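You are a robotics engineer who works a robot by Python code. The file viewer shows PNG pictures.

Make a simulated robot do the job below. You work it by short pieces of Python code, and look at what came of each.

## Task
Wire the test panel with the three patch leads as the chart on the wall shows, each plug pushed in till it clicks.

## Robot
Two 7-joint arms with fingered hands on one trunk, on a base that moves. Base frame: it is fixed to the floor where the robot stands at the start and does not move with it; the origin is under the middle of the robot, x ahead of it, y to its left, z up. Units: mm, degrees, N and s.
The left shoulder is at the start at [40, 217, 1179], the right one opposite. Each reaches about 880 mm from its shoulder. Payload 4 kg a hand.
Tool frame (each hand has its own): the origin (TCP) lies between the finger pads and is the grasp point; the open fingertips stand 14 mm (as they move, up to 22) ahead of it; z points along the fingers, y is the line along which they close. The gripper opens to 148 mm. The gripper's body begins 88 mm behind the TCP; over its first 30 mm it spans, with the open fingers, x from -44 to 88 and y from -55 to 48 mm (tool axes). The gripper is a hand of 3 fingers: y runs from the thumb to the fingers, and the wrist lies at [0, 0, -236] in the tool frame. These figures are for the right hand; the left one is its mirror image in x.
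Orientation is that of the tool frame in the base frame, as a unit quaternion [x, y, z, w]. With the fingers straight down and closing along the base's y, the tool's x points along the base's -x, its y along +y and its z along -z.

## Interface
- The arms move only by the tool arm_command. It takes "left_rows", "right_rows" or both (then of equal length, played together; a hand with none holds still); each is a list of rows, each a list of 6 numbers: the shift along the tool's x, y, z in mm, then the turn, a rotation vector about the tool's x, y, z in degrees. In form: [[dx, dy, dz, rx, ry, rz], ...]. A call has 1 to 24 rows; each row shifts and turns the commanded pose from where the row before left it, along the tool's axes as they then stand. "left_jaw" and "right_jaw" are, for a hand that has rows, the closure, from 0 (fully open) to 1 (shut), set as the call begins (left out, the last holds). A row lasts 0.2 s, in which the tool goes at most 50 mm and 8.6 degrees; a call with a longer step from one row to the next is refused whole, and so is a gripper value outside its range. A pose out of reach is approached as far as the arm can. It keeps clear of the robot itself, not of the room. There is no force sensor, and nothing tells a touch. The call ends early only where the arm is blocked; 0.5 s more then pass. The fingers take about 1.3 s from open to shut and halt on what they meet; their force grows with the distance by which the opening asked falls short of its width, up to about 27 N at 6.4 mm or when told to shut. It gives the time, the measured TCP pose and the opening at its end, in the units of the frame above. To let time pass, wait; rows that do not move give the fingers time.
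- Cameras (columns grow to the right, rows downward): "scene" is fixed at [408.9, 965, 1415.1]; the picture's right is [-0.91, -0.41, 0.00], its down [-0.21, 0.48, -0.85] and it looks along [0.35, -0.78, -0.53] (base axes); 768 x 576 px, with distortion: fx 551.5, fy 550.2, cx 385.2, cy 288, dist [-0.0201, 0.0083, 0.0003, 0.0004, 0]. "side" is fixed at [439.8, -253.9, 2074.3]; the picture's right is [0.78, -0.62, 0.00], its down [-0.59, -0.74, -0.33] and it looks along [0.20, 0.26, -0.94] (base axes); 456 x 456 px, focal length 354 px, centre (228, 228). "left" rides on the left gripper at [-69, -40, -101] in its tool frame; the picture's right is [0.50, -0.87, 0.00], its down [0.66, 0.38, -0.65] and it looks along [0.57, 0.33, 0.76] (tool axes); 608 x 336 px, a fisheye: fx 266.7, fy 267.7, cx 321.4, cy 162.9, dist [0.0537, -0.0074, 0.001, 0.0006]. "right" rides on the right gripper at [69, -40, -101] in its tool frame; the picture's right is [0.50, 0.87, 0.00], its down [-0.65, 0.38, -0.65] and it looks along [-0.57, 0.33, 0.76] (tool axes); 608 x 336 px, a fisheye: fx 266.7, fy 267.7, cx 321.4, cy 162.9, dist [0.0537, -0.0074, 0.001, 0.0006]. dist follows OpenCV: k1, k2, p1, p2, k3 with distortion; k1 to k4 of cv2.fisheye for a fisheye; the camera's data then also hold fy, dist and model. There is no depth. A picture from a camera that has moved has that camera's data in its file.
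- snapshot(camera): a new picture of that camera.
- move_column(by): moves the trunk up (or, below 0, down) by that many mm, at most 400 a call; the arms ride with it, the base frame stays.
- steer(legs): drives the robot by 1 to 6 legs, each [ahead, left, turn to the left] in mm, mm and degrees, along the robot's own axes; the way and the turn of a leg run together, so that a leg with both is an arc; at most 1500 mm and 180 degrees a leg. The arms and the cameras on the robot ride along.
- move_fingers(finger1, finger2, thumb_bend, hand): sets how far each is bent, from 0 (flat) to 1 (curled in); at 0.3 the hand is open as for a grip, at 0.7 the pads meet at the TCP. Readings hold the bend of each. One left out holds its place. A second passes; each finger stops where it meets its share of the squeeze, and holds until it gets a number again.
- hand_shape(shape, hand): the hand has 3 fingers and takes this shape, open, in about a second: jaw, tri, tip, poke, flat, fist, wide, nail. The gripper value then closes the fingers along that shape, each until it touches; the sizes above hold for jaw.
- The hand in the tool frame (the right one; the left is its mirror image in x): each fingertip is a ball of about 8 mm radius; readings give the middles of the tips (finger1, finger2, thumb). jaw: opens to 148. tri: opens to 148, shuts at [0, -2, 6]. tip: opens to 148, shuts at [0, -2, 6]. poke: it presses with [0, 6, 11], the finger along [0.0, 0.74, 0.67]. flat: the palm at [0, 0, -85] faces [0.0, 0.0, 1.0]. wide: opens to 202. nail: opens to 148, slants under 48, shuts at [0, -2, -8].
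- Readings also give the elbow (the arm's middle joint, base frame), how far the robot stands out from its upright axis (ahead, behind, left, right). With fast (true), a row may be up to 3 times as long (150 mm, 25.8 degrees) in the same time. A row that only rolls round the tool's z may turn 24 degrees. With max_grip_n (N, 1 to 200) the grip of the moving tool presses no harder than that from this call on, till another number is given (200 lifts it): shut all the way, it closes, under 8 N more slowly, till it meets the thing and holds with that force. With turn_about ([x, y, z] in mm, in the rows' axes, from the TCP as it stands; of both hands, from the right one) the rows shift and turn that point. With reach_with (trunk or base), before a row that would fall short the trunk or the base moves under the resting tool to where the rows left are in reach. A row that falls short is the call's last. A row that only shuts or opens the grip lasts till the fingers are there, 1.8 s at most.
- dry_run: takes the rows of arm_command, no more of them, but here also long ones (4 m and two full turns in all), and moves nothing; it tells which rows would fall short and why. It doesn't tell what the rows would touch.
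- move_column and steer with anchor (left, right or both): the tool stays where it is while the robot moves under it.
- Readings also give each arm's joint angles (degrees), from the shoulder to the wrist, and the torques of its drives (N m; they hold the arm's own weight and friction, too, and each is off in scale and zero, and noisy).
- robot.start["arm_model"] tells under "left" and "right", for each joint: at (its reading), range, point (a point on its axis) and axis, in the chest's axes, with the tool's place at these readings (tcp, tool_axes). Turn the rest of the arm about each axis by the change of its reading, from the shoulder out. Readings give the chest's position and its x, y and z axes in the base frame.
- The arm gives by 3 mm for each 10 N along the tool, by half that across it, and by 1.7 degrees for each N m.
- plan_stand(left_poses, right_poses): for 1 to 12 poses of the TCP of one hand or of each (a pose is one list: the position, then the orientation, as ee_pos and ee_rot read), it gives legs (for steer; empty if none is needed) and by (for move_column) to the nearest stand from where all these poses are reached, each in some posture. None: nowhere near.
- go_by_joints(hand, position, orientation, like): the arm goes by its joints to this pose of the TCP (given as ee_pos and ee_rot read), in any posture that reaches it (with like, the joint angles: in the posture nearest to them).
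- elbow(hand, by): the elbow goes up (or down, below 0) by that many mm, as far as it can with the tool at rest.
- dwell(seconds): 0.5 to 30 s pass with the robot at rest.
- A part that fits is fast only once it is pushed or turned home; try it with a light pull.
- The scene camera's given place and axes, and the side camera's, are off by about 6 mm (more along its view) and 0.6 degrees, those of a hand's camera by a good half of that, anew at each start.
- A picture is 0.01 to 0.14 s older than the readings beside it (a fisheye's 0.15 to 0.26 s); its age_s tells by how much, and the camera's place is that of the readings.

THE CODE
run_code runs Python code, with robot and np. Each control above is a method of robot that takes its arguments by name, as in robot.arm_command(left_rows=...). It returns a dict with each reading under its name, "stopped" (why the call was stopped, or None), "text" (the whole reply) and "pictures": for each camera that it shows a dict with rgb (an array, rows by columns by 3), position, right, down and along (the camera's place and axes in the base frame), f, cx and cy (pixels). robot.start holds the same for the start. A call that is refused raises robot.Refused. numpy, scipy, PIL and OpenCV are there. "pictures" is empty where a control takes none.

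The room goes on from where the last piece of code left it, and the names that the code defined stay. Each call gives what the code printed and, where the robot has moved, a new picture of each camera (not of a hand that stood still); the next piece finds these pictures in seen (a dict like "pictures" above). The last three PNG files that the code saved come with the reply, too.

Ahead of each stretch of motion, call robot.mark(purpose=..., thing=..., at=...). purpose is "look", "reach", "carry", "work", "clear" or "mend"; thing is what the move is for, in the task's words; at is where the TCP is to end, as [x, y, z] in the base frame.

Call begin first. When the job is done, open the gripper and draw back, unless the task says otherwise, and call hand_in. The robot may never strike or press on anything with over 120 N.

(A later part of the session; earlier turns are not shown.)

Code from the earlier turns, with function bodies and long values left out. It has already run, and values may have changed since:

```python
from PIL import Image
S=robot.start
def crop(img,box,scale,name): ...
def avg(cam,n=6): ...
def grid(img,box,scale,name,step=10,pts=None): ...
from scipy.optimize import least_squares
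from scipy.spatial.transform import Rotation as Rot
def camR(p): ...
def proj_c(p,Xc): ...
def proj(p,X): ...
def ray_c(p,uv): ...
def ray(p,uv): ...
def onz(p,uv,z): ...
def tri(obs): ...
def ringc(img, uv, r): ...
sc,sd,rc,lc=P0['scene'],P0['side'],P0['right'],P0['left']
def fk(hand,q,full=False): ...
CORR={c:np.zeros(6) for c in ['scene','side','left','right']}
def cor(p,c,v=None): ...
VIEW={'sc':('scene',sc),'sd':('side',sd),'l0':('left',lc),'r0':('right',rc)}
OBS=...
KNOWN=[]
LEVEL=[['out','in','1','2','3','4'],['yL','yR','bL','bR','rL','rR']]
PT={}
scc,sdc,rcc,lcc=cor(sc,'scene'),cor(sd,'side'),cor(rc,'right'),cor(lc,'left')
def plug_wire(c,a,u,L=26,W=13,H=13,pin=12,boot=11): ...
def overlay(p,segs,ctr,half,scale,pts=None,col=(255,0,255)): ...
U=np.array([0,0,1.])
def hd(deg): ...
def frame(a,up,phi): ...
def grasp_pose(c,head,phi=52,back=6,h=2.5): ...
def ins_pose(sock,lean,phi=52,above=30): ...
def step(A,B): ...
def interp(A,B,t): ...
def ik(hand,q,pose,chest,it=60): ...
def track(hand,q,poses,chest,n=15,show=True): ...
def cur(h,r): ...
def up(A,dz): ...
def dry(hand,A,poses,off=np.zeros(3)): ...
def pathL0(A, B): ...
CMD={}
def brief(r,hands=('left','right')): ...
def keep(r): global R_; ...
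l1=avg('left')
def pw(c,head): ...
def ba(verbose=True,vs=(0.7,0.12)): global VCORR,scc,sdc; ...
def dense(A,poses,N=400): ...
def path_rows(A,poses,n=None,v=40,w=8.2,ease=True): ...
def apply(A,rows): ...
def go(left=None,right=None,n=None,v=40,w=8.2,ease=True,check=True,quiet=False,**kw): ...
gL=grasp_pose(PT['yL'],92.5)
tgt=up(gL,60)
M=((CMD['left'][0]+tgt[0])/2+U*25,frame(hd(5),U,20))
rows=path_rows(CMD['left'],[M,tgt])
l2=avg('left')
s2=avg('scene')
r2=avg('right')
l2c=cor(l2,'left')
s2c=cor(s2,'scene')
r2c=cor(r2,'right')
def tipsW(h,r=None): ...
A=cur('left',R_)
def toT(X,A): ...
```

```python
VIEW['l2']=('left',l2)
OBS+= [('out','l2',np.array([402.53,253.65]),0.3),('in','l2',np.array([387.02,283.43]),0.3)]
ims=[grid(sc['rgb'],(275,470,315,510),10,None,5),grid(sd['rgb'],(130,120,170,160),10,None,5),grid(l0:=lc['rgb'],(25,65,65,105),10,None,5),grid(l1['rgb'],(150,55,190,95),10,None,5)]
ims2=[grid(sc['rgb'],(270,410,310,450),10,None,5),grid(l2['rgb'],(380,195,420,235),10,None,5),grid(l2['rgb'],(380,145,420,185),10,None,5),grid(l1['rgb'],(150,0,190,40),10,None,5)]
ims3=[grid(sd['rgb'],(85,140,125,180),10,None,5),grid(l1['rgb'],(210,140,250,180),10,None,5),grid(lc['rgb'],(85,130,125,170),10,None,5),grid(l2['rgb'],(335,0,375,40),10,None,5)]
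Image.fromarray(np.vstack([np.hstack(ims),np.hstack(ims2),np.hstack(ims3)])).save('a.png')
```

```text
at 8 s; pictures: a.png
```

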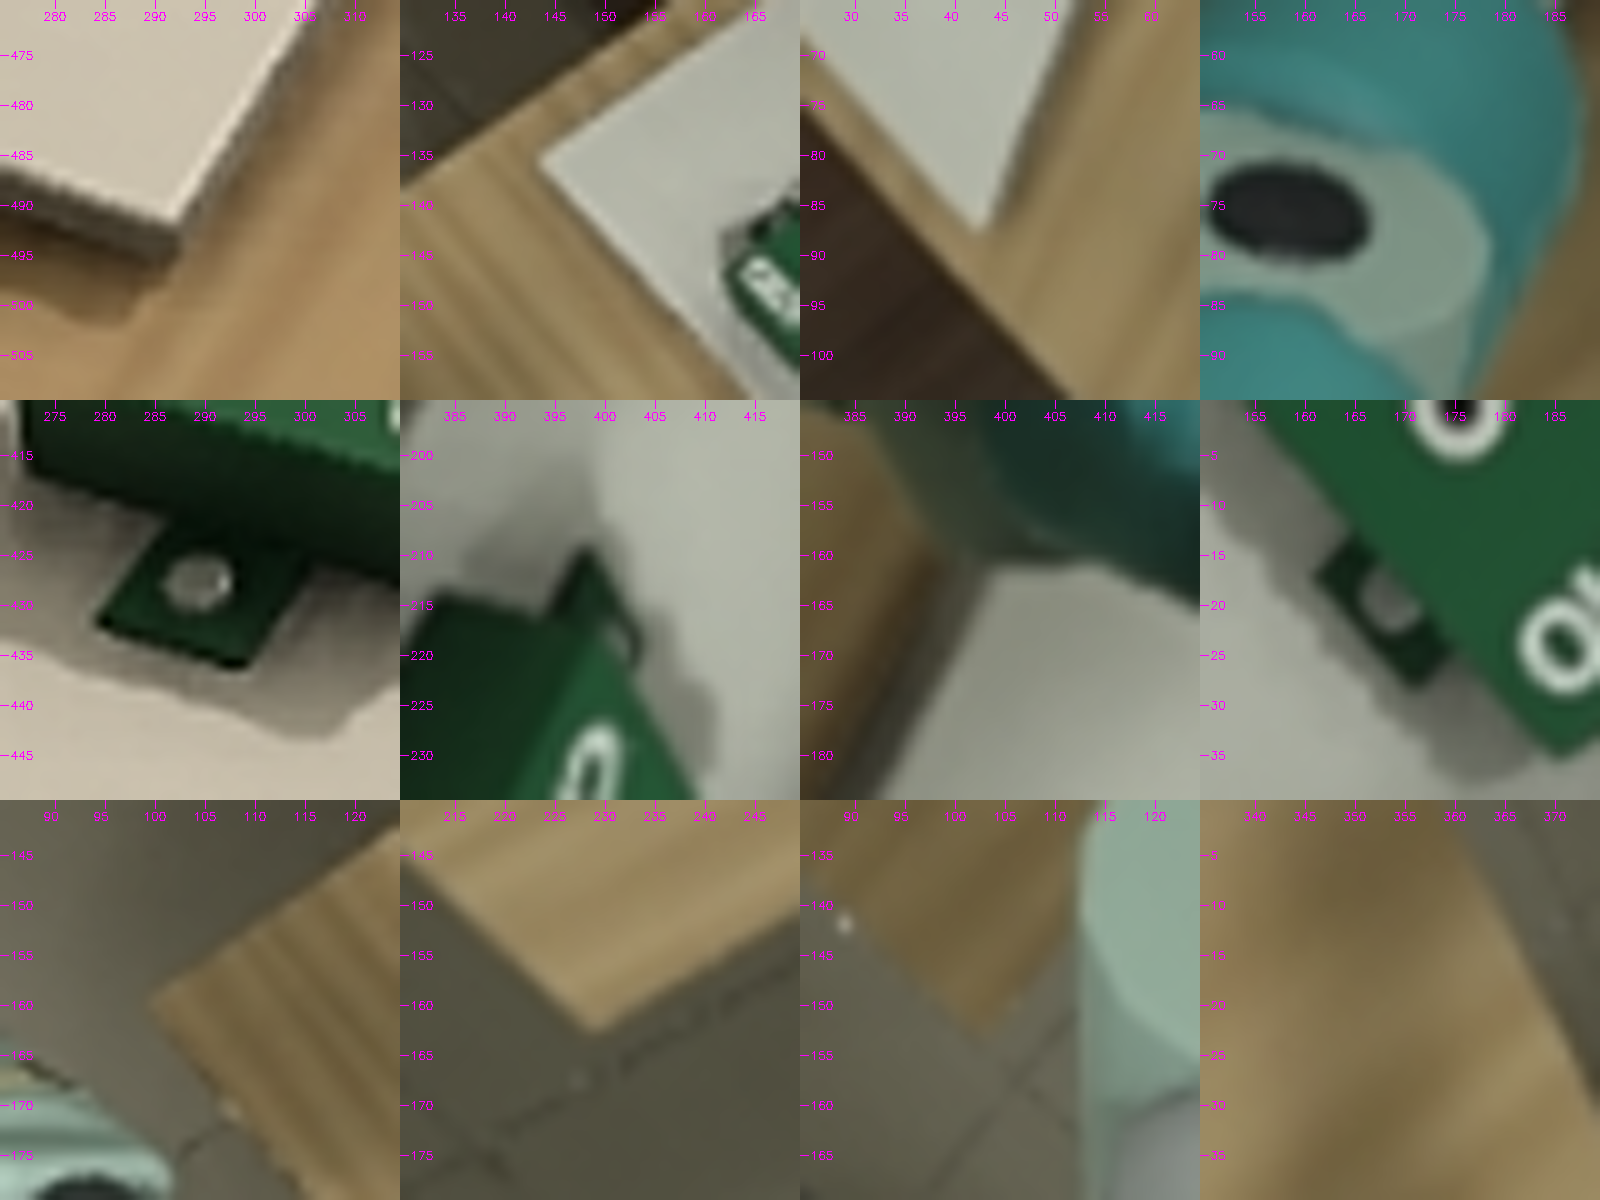

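```python
for k,d in {'plateFL':{'sc':(292.5,492.3),'sd':(143,135.5),'l0':(42.7,88.6)},'tabFL':{'sd':(99,159.3),'l1':(229,163.2),'l0':(102.8,154.8)},
            'ear':{'sc':(294.3,436.7),'l2':(398.3,208.6),'l1':(171.3,28.7)},'stripFL':{'sc':(316.7,417.3),'l2':(398.6,217.6),'l1':(185.6,35.8)}}.items():
    for v,uv in d.items(): OBS.append((k,v,np.array(uv),0.5))
OBS.append(('out','l1',np.array((175.3,0.5)),0.6))
# fingertip sightings: (hand pose, tips in tool frame, state, finger, view, uv, sigma)
TIPS=[]
def addtips(h,r,state,v,uvs,s):
    for i,uv in enumerate(uvs):
        if uv is not None: TIPS.append((cur(h,r),np.array(r[h+'_fingertips'][i]),state,v,np.array(uv,float),s))
addtips('left',S,'open','sc',[(536.5,189.2),(634,204),(593,171.2)],0.8)
addtips('left',S,'open','sd',[(165.3,226.5),(123.7,256.5),(170.2,275)],0.8)
addtips('right',S,'open','sd',[(170.5,388),(216.5,349),(225.5,411)],0.8)
addtips('left',S,'open','l0',[(165.5,68),(325,237),(488,70.5)],2)
addtips('right',S,'open','r0',[(484.5,72),(322.5,240),(162,72.5)],2)
addtips('left',S,'open','r0',[None,(554.5,263.5),None],1.5)
addtips('left',R_,'near','sc',[(466,411.5),(431.7,402.5),(446.3,400.5)],0.8)
addtips('left',R_,'near','l2',[(279.5,116),(326,178.5),(376,117)],2)
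for k,a,b in [('cap1',(493,383.8),(196,142)),('cap2',(479.5,403.5),(252.5,107.3))]: OBS+=[(k,'sc',np.array(a),0.4),(k,'l2',np.array(b),0.6)]
TOFF={'open':np.zeros(2),'near':np.zeros(2)}
def vistip(t,o):
    return t+np.r_[t[:2]/np.linalg.norm(t[:2])*o[0],o[1]]
def ba(verbose=True,vs=(0.7,0.12)):
    names=sorted({o[0] for o in OBS})
    for n in names:
        if n not in PT: PT[n]=tri([(cor(VIEW[v][1],VIEW[v][0]),uv) for k,v,uv,s in OBS if k==n])[0]
    cams=list(CORR); hv=[v for v in VIEW if VIEW[v][0] in('left','right')]; st=list(TOFF)
    byv={v:([names.index(o[0]) for o in OBS if o[1]==v],np.array([o[2] for o in OBS if o[1]==v]).reshape(-1,2),np.array([o[3] for o in OBS if o[1]==v]),[t for t in TIPS if t[3]==v]) for v in VIEW}
    x0=np.r_[np.concatenate([CORR[c] for c in cams]),np.zeros(6*len(hv)),np.concatenate([TOFF[s] for s in st]),np.concatenate([PT[n] for n in names])]
    n1=24+6*len(hv); n0=n1+2*len(st)
    def f(x,show=False):
        C=x[:24].reshape(4,6); V=x[24:n1].reshape(-1,6); O=x[n1:n0].reshape(-1,2); X=x[n0:].reshape(-1,3); r=[]
        for v,(c,p) in VIEW.items():
            vv=C[cams.index(c)]+(V[hv.index(v)] if v in hv else 0)
            q=cor(p,c,vv); idx,uv,s,tp=byv[v]
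            if idx:
                e=proj(q,X[idx])-uv; r.append((e/s[:,None]).ravel())
                if show: print(v,{names[i]:tuple(np.round(a,1).tolist()) for i,a,ss in zip(idx,e,s) if np.abs(a).max()>1.5*ss},'rms',np.sqrt((e**2).mean()).round(2),V[hv.index(v)] if v in hv else '')
            if tp:
                KX=np.array([t[0][0]+t[0][1]@vistip(t[1],O[st.index(t[2])]) for t in tp])
                e=proj(q,KX)-np.array([t[4] for t in tp]); r.append((e/np.array([t[5] for t in tp])[:,None]).ravel())
                if show: print(v,'tips',np.round(e,1).tolist())
        for i,c in enumerate(cams):
            r.append(C[i]/(np.array([4,4,7,.4,.4,.4]) if c in('scene','side') else np.array([2.5,2.5,3,.3,.3,.3])))
        r.append((V/np.array([vs[0]]*3+[vs[1]]*3)).ravel()); r.append(O.ravel()/5)
        for L in LEVEL:
            z=X[[names.index(n) for n in L if n in names],2]; r.append((z-z.mean())/0.3)
        return np.concatenate(r)
    o=least_squares(f,x0,loss='soft_l1',f_scale=2)
    if verbose: f(o.x,True)
    for i,c in enumerate(cams): CORR[c]=o.x[6*i:6*i+6]
    for i,s in enumerate(st): TOFF[s]=o.x[n1+2*i:n1+2*i+2]
    for i,n in enumerate(names): PT[n]=o.x[n0+3*i:n0+3*i+3]
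    global VCORR,scc,sdc
    VCORR={v:o.x[24+6*i:30+6*i] for i,v in enumerate(hv)}
    scc,sdc=cor(sc,'scene'),cor(sd,'side')
    cov=np.linalg.pinv(o.jac.T@o.jac); sdv=np.sqrt(np.diag(cov))
    if verbose:
        for i,c in enumerate(cams): print(c,CORR[c],sdv[6*i:6*i+6])
        print(TOFF,sdv[n1:n0])
        print('; '.join('%s %s'%(n,PT[n].round(1)) for n in names)); print('sd',sdv[n0:].reshape(-1,3).mean(0))
LEVEL.append(['plateFL','plateFR'])
ba()
print(toT(PT['cap1'],A),toT(PT['cap2'],A))
```

```text
sc {'stripFL': (0.0, 1.3)} rms 0.21 
sc tips [[-0.0, 0.3], [0.0, -0.0], [-0.0, -0.2], [-0.5, -0.4], [0.8, -0.6], [-1.1, 0.8]]
sd {} rms 0.12 
sd tips [[0.3, 0.2], [0.3, 0.2], [0.1, 0.1], [-0.1, -0.2], [-0.3, 0.6], [-0.7, 0.5]]
l0 {} rms 0.21 [-0.24 -0.07 -0.04 -0.01 -0.   -0.01]
l0 tips [[-1.2, -0.9], [-0.1, -0.0], [-0.4, 0.1]]
r0 {} rms 0.31 [ 0.17  0.35  0.04 -0.03  0.07 -0.02]
r0 tips [[-0.1, 1.7], [0.2, 0.0], [-0.7, -0.5], [-1.7, -0.7]]
l1 {} rms 0.32 [ 0.03 -0.18  0.    0.03  0.   -0.01]
r1 {} rms 0.14 [-0.26 -0.26 -0.09  0.06 -0.06  0.02]
l2 {} rms 0.29 [ 0.03  0.42  0.01 -0.04 -0.    0.02]
l2 tips [[-0.5, 0.5], [-0.9, 0.9], [0.8, -1.1]]
scene [ -3.16   5.75 -11.3    0.15   0.35  -0.04] [1.91 2.06 2.55 0.11 0.12 0.11]
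side [ 0.1   2.24 -5.94  0.07  0.68 -0.09] [2.87 2.93 2.25 0.13 0.14 0.11]
left [-2.4   2.2  -0.44 -0.14 -0.02  0.02] [0.74 1.13 1.21 0.16 0.14 0.16]
right [-1.19  1.1  -0.75  0.16  0.05  0.02] [0.94 1.19 1.27 0.15 0.14 0.14]
{'open': array([ 1.74, -1.47]), 'near': array([3.19, 3.81])} [0.52 1.38 0.56 1.58]
1 [772.3 379.1 851.9]; 2 [773.9 339.2 852. ]; 3 [775.7 299.  852. ]; 4 [777.5 258.8 852. ]; bL [592.9 -34.  826.6]; bR [ 601.8 -441.5  826.6]; bat [889.9 532.7 872.5]; cap1 [501.3 390.1 907.5]; cap2 [510.8 419.7 892.9]; ear [745.  523.3 829. ]; in [769.5 437.2 851.9]; joy [896.8 372.5 855.9]; orange [680.1 -93.3 827.5]; out [767.7 477.5 851.9]; plateFL [698.1 603.4 826.6]; plateFR [721.1 124.  826.6]; rL [ 565.1 -176.5  826.6]; rR [ 583.6 -583.2  826.6]; screw [ 643.2 -204.9  826.2]; screw2 [ 735.6 -199.9  826.4]; son [903.8 212.6 864.2]; stripFL [720.9 498.4 851.3]; tabFL [497.3 626.2 818.1]; tealhole [694.3  -3.6 829.8]; yL [548.1 445.7 826.7]; yR [565.5  39.  826.6]
sd [1.1  1.32 1.67]
[[-49.35  20.19 -37.72]] [[-38.56  13.94  -5.71]]
at 8 s; pictures: none, as the robot has not moved
```

```python
PIN=np.array([0,9.25,10.])
PHI=58
gL=grasp_pose(PT['yL'],92.5,PHI,back=6.5,h=4)
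robot.mark(purpose='reach',thing='left plug of the yellow lead',at=gL[0].round().tolist())
r=go(left=up(gL,14),v=20,left_jaw=0.84)
def look(h,n=6):
    global hp,sp,hc,spc
    hp=avg(h,n); sp=avg('scene',3); hc=cor(hp,h); spc=cor(sp,'scene')
def tipsV(h,o=None,r=None):
    r=r or R_; A=cur(h,r); o=TOFF['near'] if o is None else o
    return np.array([vistip(np.array(t),o) for t in r[h+'_fingertips']])@A[1].T+A[0]
def ballsegs(p,c,R=10,n=24):
    d=c-p['position']; L=np.linalg.norm(d); d/=L; e1=np.cross(d,[0.3,0.2,0.9]); e1/=np.linalg.norm(e1); e2=np.cross(d,e1)
    cc=c-d*R*R/L; rr=R*np.sqrt(1-R*R/L/L)
    P=[cc+rr*(np.cos(t)*e1+np.sin(t)*e2) for t in np.linspace(0,2*np.pi,n+1)]
    return list(zip(P[:-1],P[1:]))
def show_grasp(h,segs,ctr,name='a.png',balls=True):
    T=tipsV(h); ims=[]
    for p,half,s in((hc,65,6),(spc,26,15)):
        sg=list(segs)
        if balls:
            for t in T: sg+=ballsegs(p,t)
        ims.append(np.vstack([overlay(p,[],ctr,half,s),overlay(p,sg,ctr,half,s)]))
    Image.fromarray(np.hstack(ims)).save(name)
look('left'); print(tipsV('left'))
show_grasp('left',pw(PT['yL'],92.5),PT['yL']+U*10)
```

```text
rows 4
t 9.9 stopped None base [177.4, 261.9, -0.1] chest [183.8, 258.9, 1181.3]
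left [547.2, 435.5, 858.8] off cmd (base) [-1.3 -0.2  0.9] rot [ 0.1 -0.1  0.2] w 23.4 bend [0.64, 0.64, 0.64] tips [[-17.3, 8.4, 6.2], [16.7, 10.2, 6.6], [-0.1, -20.2, 7.0]]
   q [88.7, 1.1, -127.5, 102.9, -139.8, 141.5, 141.2] elbow [587.0, 457.8, 1156.1] tau [18.48, 0.81, 5.08, 1.03, 0.14, 0.71, 0.04]
[[526.91 437.85 845.17]
 [566.5  438.97 843.25]
 [546.05 457.02 872.93]]
at 10 s; pictures: scene, left, side, a.png
```

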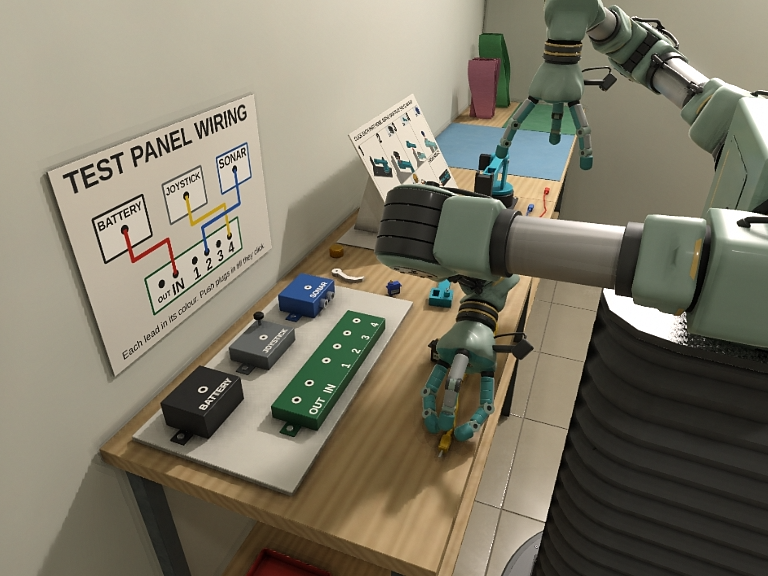

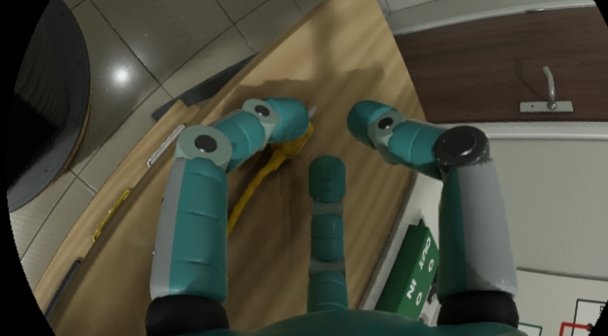

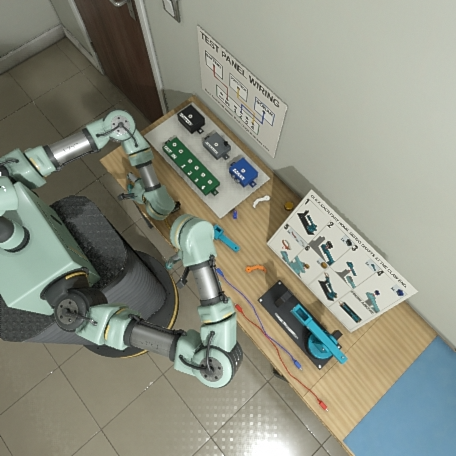

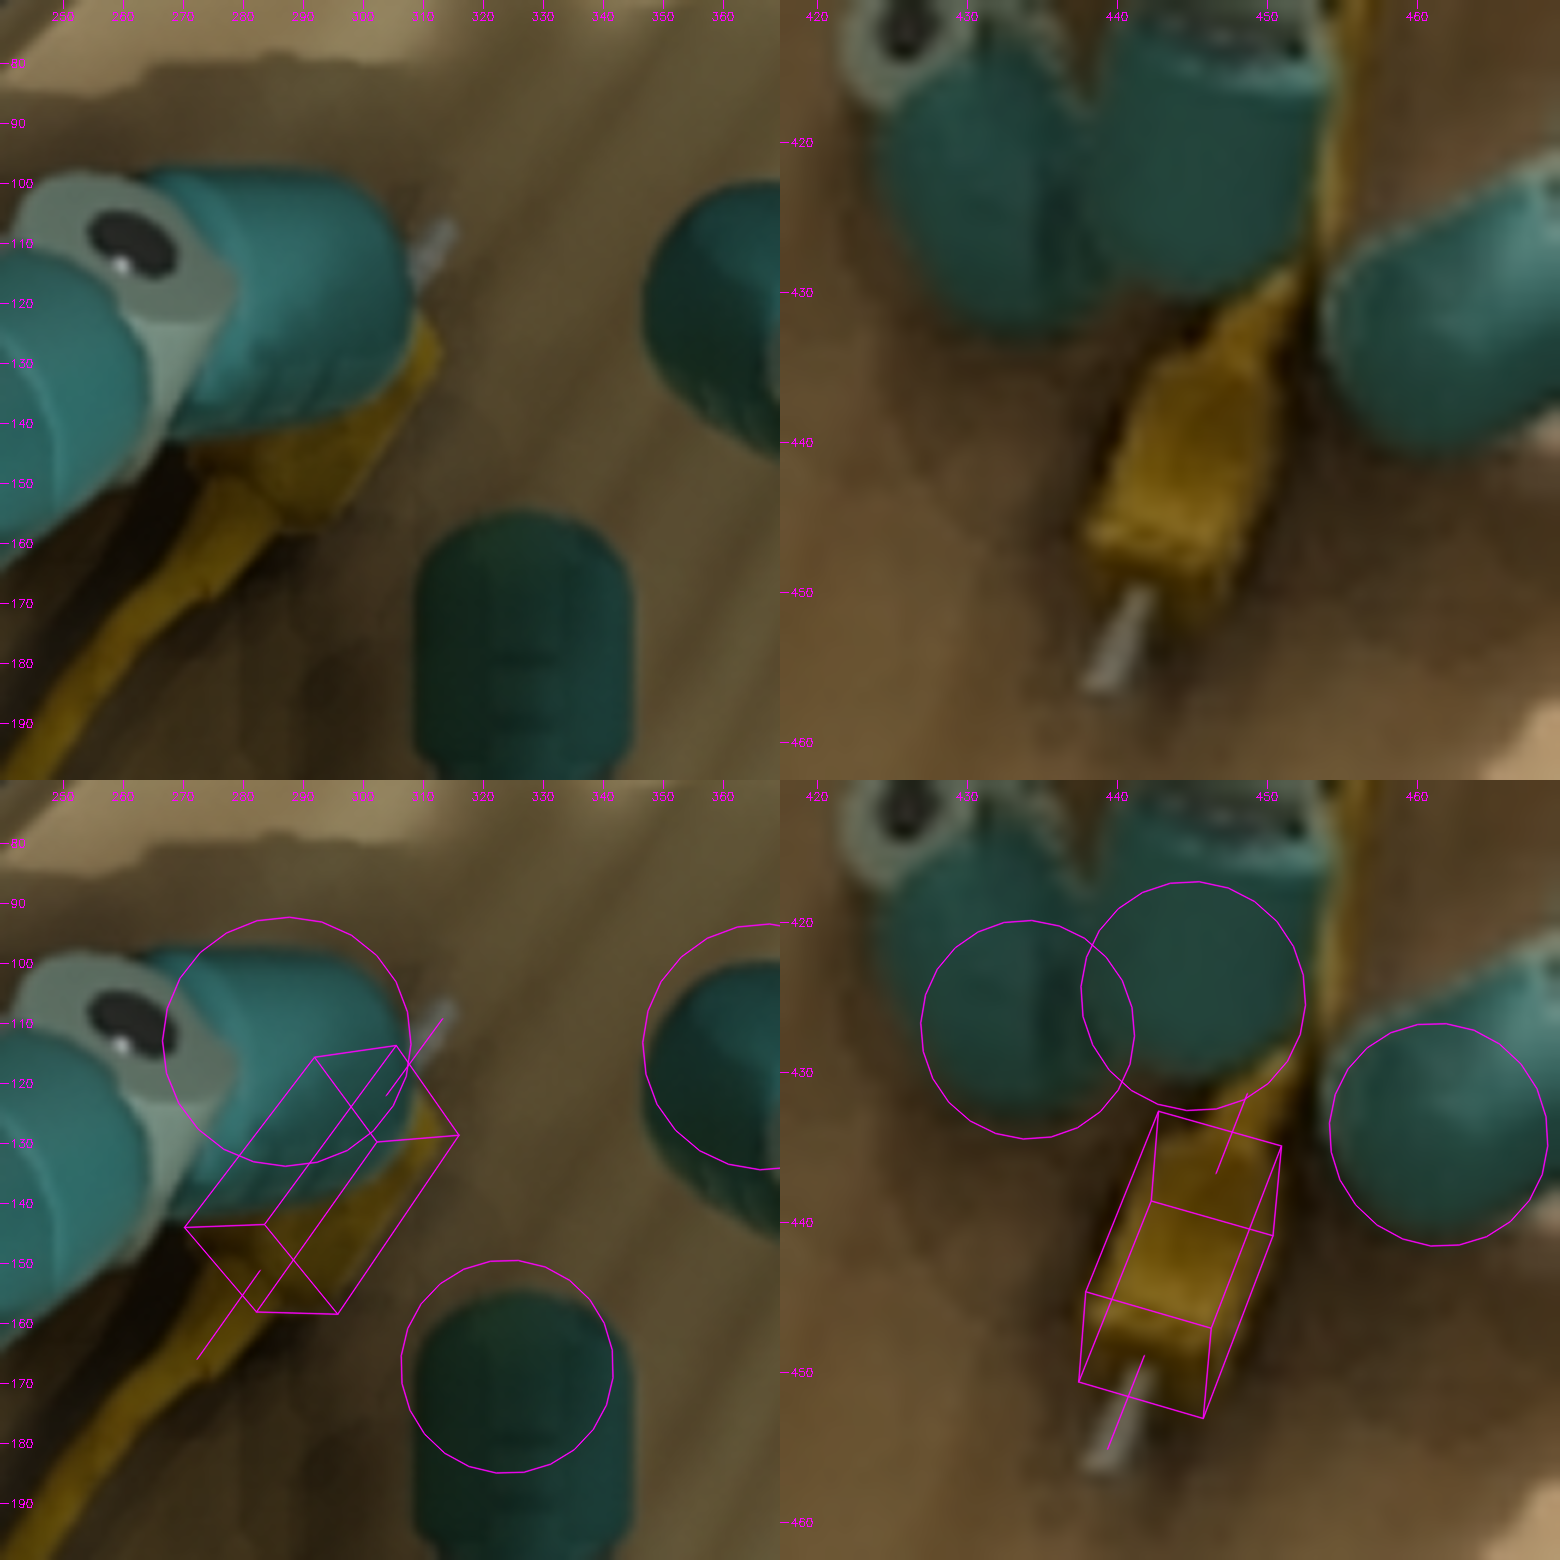

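```python
A=cur('left',R_)
VIEW['l3']=('left',hp)
for k,a,b in [('f1 tip',(461.2,433.4),(287.3,118.3)),('f2 tip',(433.3,425.7),(326.8,172.5)),('th tip',(445.3,422.7),(367.5,121)),('pin tip',(438.9,456.2),(314.3,107.2))]:
    X,res=tri([(spc,np.array(a)),(hc,np.array(b))]); T=toT(X,A)[0]; print(k,X,'tool',T,'cmd',toT(X,CMD['left'])[0],'r',np.hypot(*T[:2]).round(1),np.round(res,1).tolist())
print(PT['yL']+hd(92.5)*24, CMD['left'][0], toT(hp['position'],A),toT(hp['position'],CMD['left']))
```

```text
f1 tip [528.17 436.21 844.95] tool [-18.99  10.88   8.68] cmd [-20.3   10.19   8.07] r 21.9 [[-0.4, -0.3], [-0.8, -1.0]]
f2 tip [568.5  437.54 844.53] tool [21.36 11.58  8.44] cmd [20.05 10.77  7.93] r 24.3 [[-0.3, -0.4], [-0.7, -0.9]]
th tip [547.23 453.6  873.86] tool [  0.91 -22.34   7.37] cmd [ -0.5  -23.09   6.78] r 22.4 [[-0.3, -0.3], [-0.7, -0.9]]
pin tip [546.91 471.58 826.5 ] tool [ 1.38  8.33 47.69] cmd [-0.04  7.55 47.13] r 8.4 [[0.0, 0.0], [0.0, 0.1]]
[547.03 469.7  826.73] [548.52 435.65 857.87] [[-68.59 -39.85 -99.71]] [[ -69.77  -40.3  -100.5 ]]
at 10 s; pictures: none, as the robot has not moved
```

```python
B=(CMD['left'][0]+np.array([0,0.8,-16.0]),CMD['left'][1])
robot.mark(purpose='reach',thing='left plug of the yellow lead',at=B[0].round().tolist())
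r=go(left=B,v=7)
look('left')
print(toT(hp['position'],CMD['left']))
show_grasp('left',pw(PT['yL'],92.5),PT['yL']+U*5,balls=False)
```

```text
rows 4
t 11.0 stopped None base [177.4, 261.9, -0.1] chest [183.8, 258.9, 1181.3]
left [548.8, 437.2, 842.8] off cmd (base) [0.3 0.7 0.9] rot [ 0.1 -0.1  0.2] w 23.4 bend [0.64, 0.64, 0.64] tips [[-17.3, 8.4, 6.2], [16.7, 10.2, 6.6], [-0.1, -20.2, 7.0]]
   q [86.7, 1.0, -128.4, 101.0, -140.7, 140.4, 141.4] elbow [581.1, 457.8, 1141.8] tau [17.56, 0.45, 4.46, 0.6, 0.07, 0.55, 0.04]
[[ -67.92  -41.77 -100.21]]
at 11 s; pictures: scene, left, side, a.png
```

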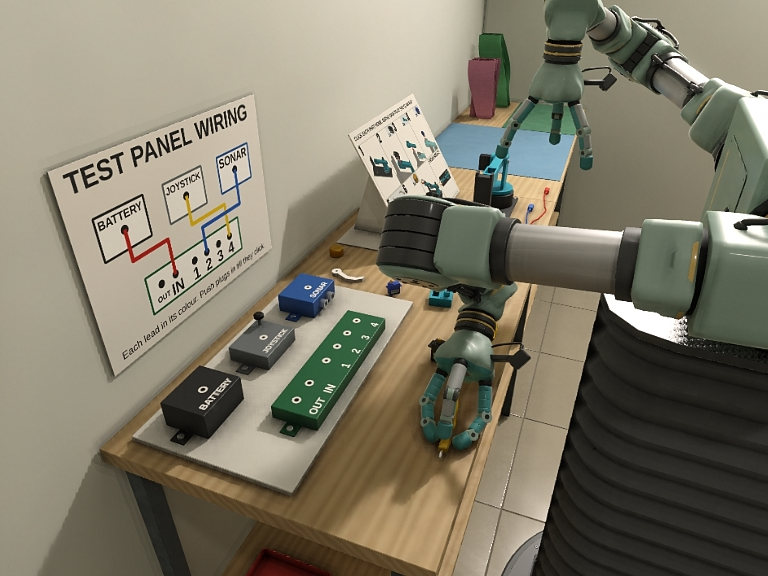

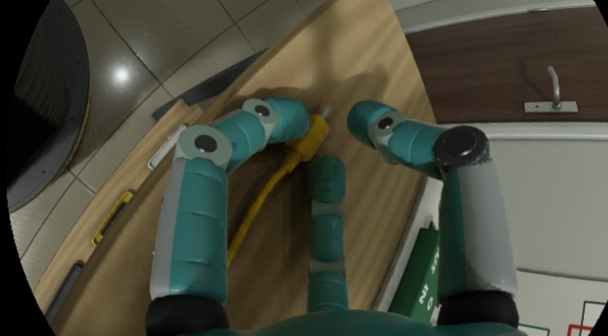

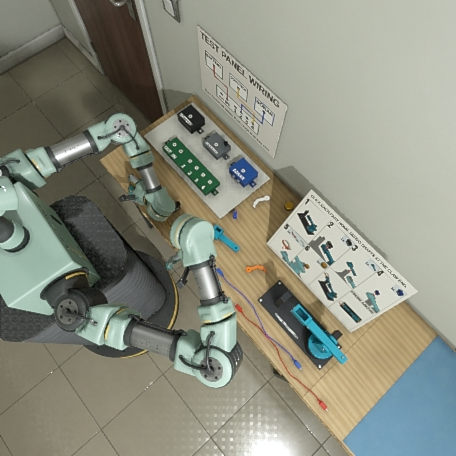

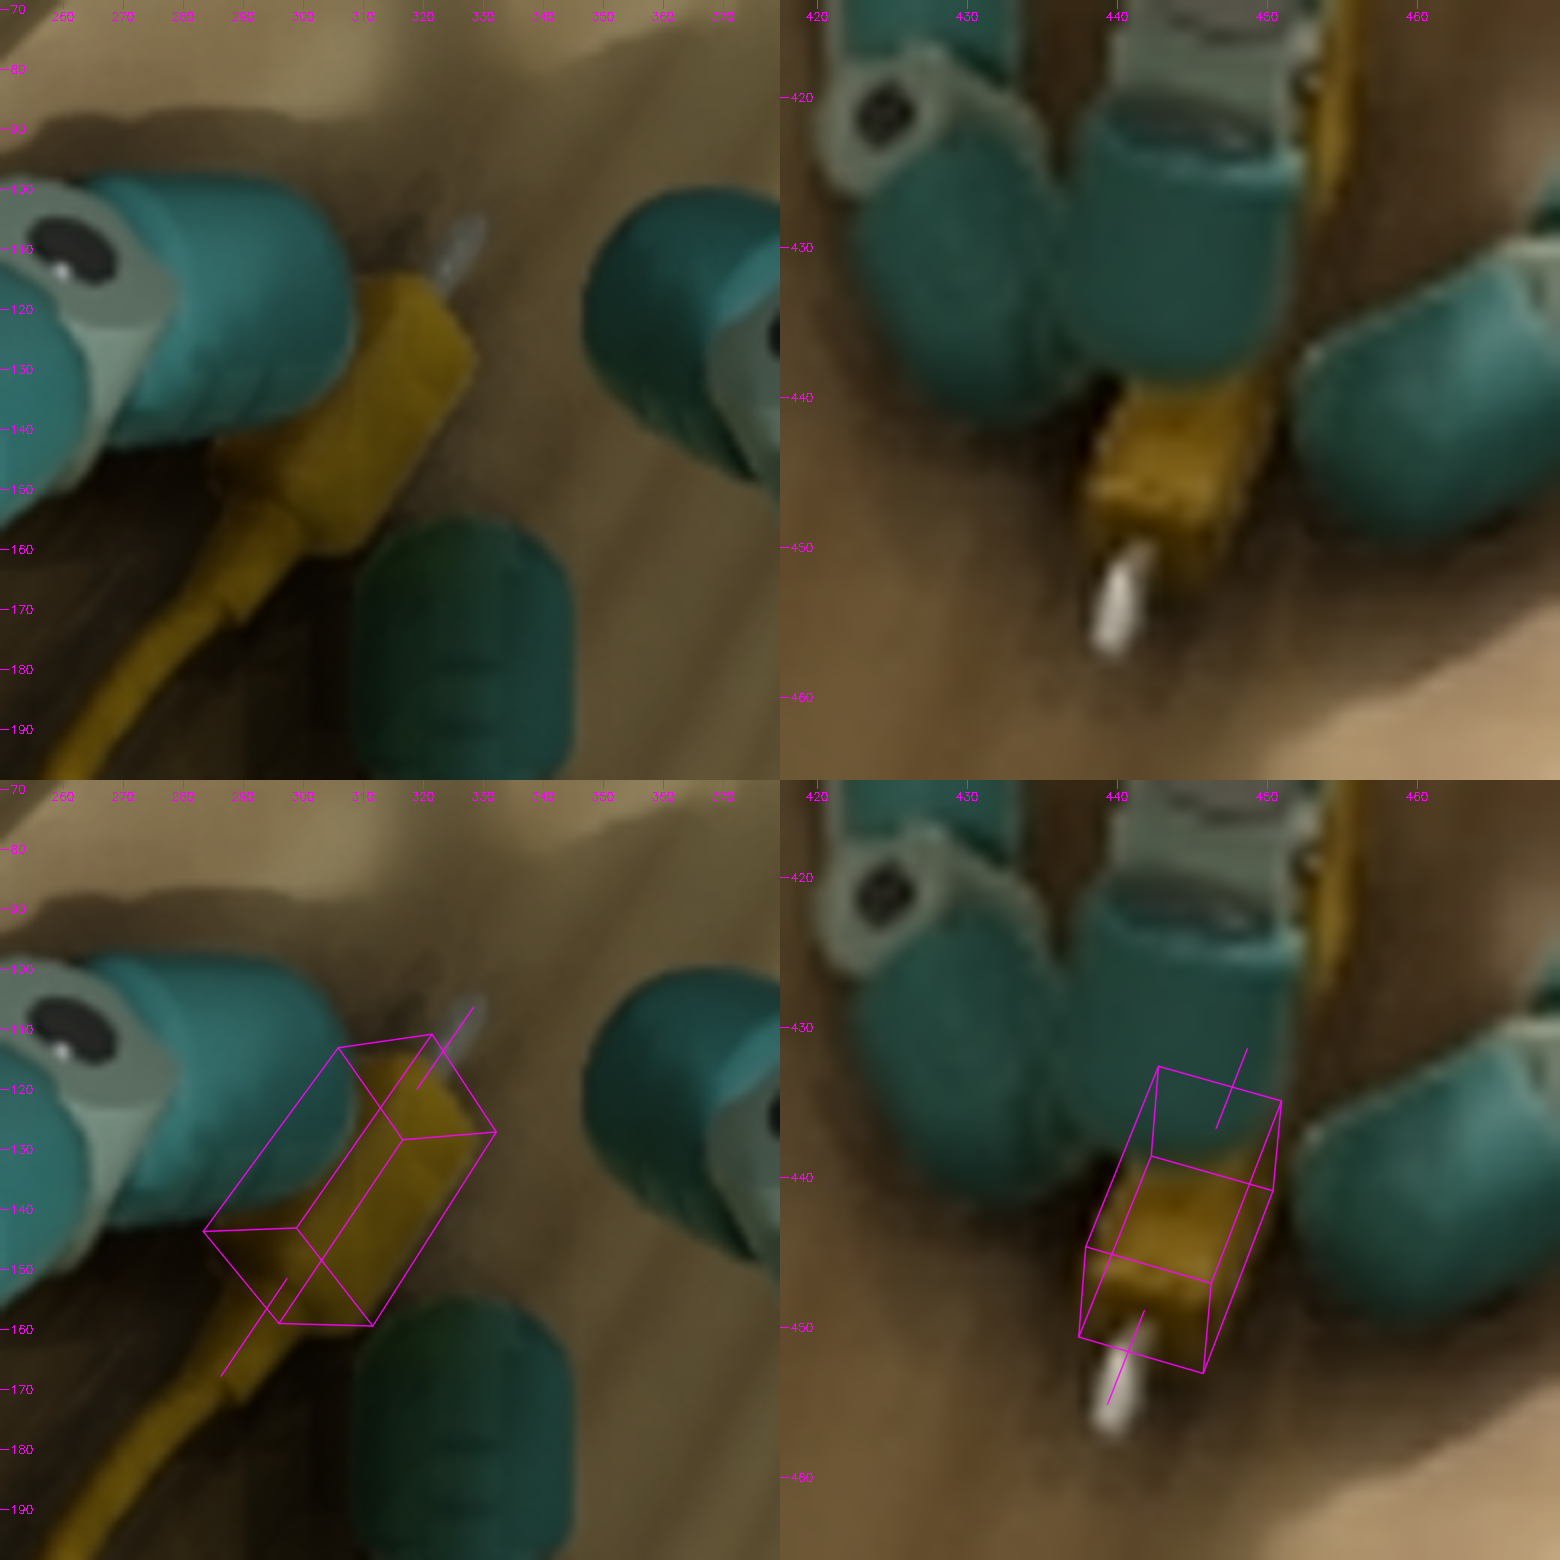

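```python
A=cur('left',R_)
for k,a,b in [('f1 tip',(459.3,442.4),(287.3,118.3)),('f2 tip',(431.9,434.7),(326.8,172.5)),('th tip',(444,432),(367.5,121)),('pin tip',(438.9,456.2),(328.8,105.5))]:
    X,res=tri([(spc,np.array(a)),(hc,np.array(b))]); T=toT(X,A)[0]; print(k,X,'tool',T,'cmd',toT(X,CMD['left'])[0],np.round(res,1).tolist())
X=np.array([528.2,436.2,844.95]); print(proj(spc,X+[0,0.8,-16])-proj(spc,X))
# expected place of the pin tip in the hand picture after the full step
q=cor(VIEW['l3'][1],'left'); q['position']=q['position']+[0,0.8,-16]; print(proj(q,np.array([546.91,471.58,826.5])), proj(q,np.array([546.91,471.58,825.5])))
```

```text
f1 tip [529.48 438.55 829.44] tool [-19.25  10.12   8.98] cmd [-18.93   8.99   9.07] [[-0.7, -0.5], [-1.6, -1.9]]
f2 tip [569.55 439.69 829.13] tool [20.83 10.82  8.52] cmd [21.16  9.57  8.72] [[-0.6, -0.8], [-1.5, -2.0]]
th tip [548.09 455.53 858.68] tool [  0.18 -23.18   7.16] cmd [  0.4  -24.36   7.27] [[-0.7, -0.8], [-1.8, -2.3]]
pin tip [547.23 471.04 825.99] tool [ 0.02 -3.66 37.64] cmd [ 0.22 -4.87 37.77] [[-0.1, -0.1], [-0.2, -0.2]]
[[-1.04  8.5 ]]
[[333.06 105.13]] [[331.78 105.31]]
at 11 s; pictures: none, as the robot has not moved
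```

```python
def rel(h,d): return (CMD[h][0]+np.array(d,float),CMD[h][1])
def raw(h,deltas,**kw):
    rows=[np.r_[CMD[h][1].T@np.array(d,float),0,0,0].round(3).tolist() for d in deltas]
    r=keep(robot.arm_command(**{h+'_rows':rows},**kw)); CMD[h]=apply(CMD[h],rows); brief(r,[h]); return r
robot.mark(purpose='reach',thing='left plug of the yellow lead',at=rel('left',[0,0,-1.5])[0].round().tolist())
r=raw('left',[[-0.6,0,-1.5],[0,0,0],[0,0,0]],left_jaw=1.0)
look('left')
show_grasp('left',pw(PT['yL'],92.5),PT['yL']+U*5,balls=False)
```

```text
t 12.1 stopped None base [177.4, 261.9, -0.1] chest [183.8, 258.9, 1181.3]
left [546.6, 437.6, 842.0] off cmd (base) [-1.3  1.1  1.6] rot [ 0.1 -0.1  0.2] w 5.1 bend [0.66, 0.66, 0.7] tips [[-14.2, 7.1, 5.8], [12.5, 6.8, 6.1], [-0.2, -5.4, 5.4]]
   q [86.5, 0.9, -128.4, 101.0, -140.7, 140.4, 141.6] elbow [584.2, 455.9, 1140.9] tau [18.06, -0.14, 4.77, 0.52, 0.13, 0.62, 0.01]
at 12 s; pictures: scene, left, side, a.png
```

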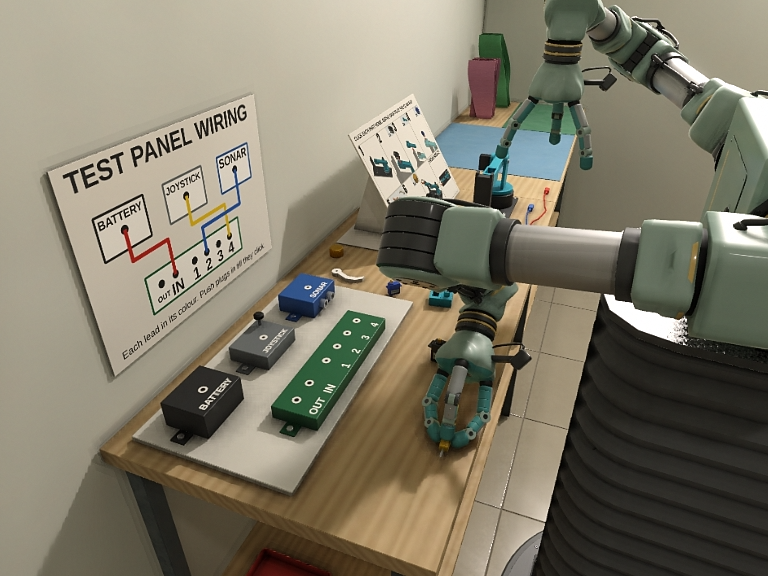

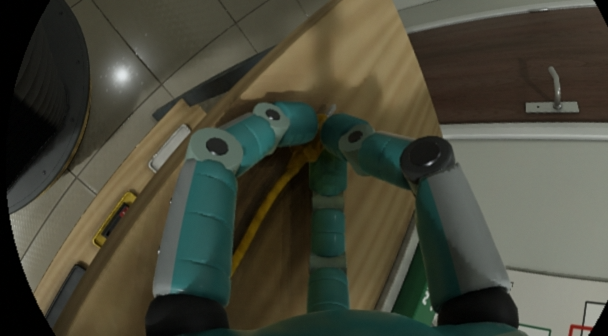

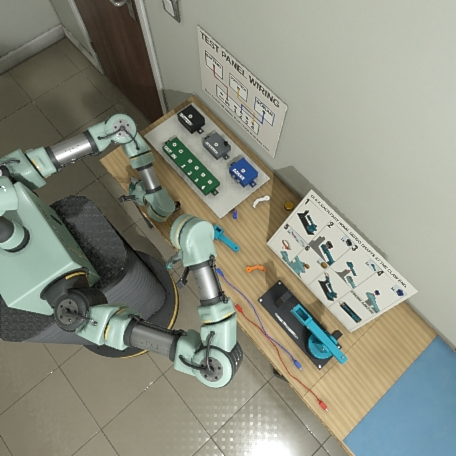

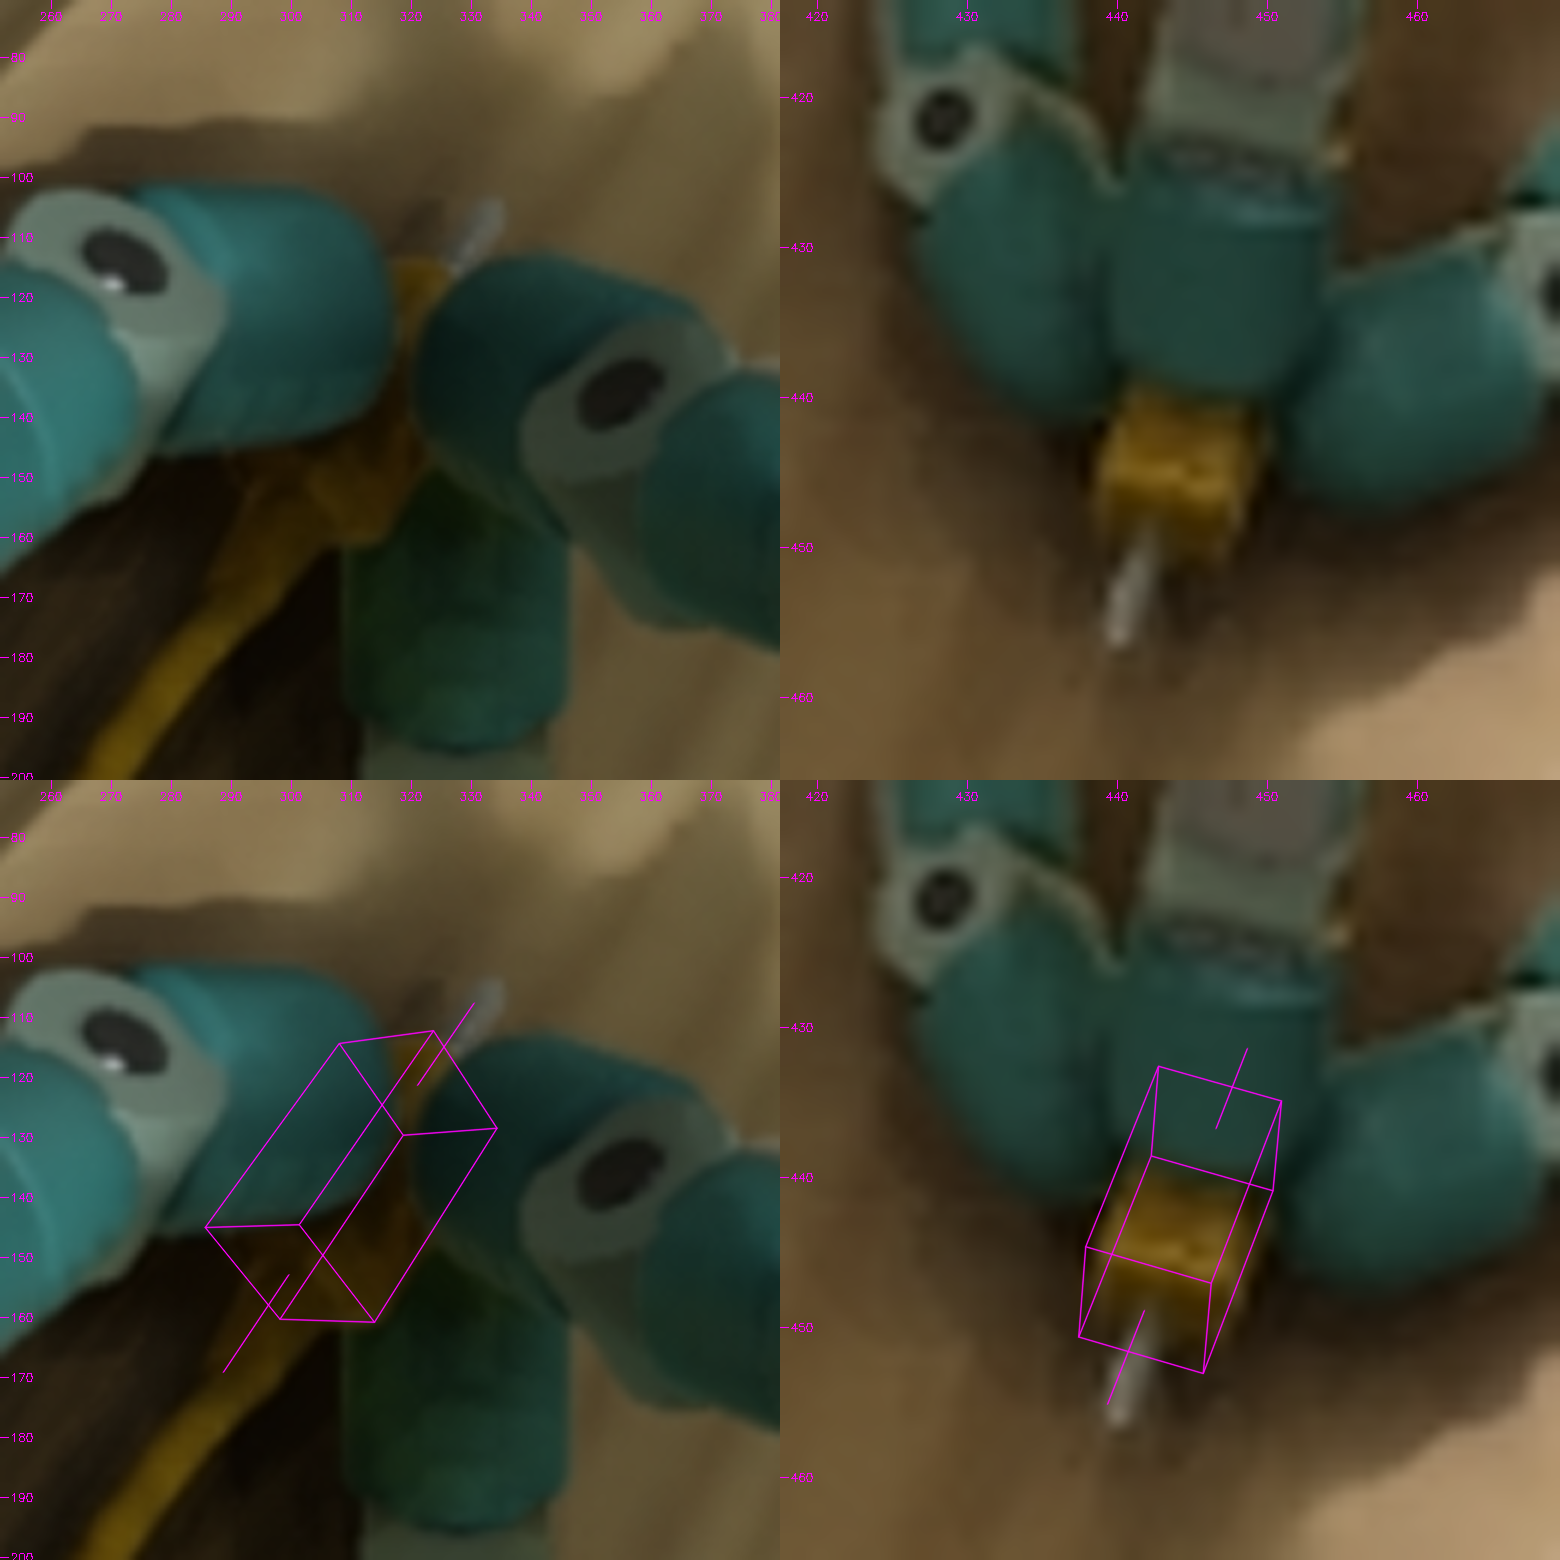

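```python
B=rel('left',[0,-8,35])
robot.mark(purpose='carry',thing='left plug of the yellow lead',at=B[0].round().tolist())
r=go(left=B,v=11)
look('left')
c=PT['yL']+[-0.6,-8,34]
show_grasp('left',pw(c,92.5),c+U*5,balls=False)
```

```text
rows 5
t 13.9 stopped None base [177.4, 261.9, -0.1] chest [183.8, 258.8, 1181.3]
left [547.6, 430.9, 877.1] off cmd (base) [-0.3  2.4  1.7] rot [ 0.1 -0.1  0.2] w 0.0 bend [0.67, 0.69, 0.71] tips [[-11.4, 3.7, 6.3], [12.2, -1.1, 6.1], [-0.5, 2.0, 3.9]]
   q [90.9, 0.6, -126.5, 103.9, -138.1, 142.5, 140.6] elbow [586.0, 455.2, 1167.3] tau [18.07, 0.16, 4.38, 0.23, 0.2, 0.6, -0.06]
at 14 s; pictures: scene, left, side, a.png
```

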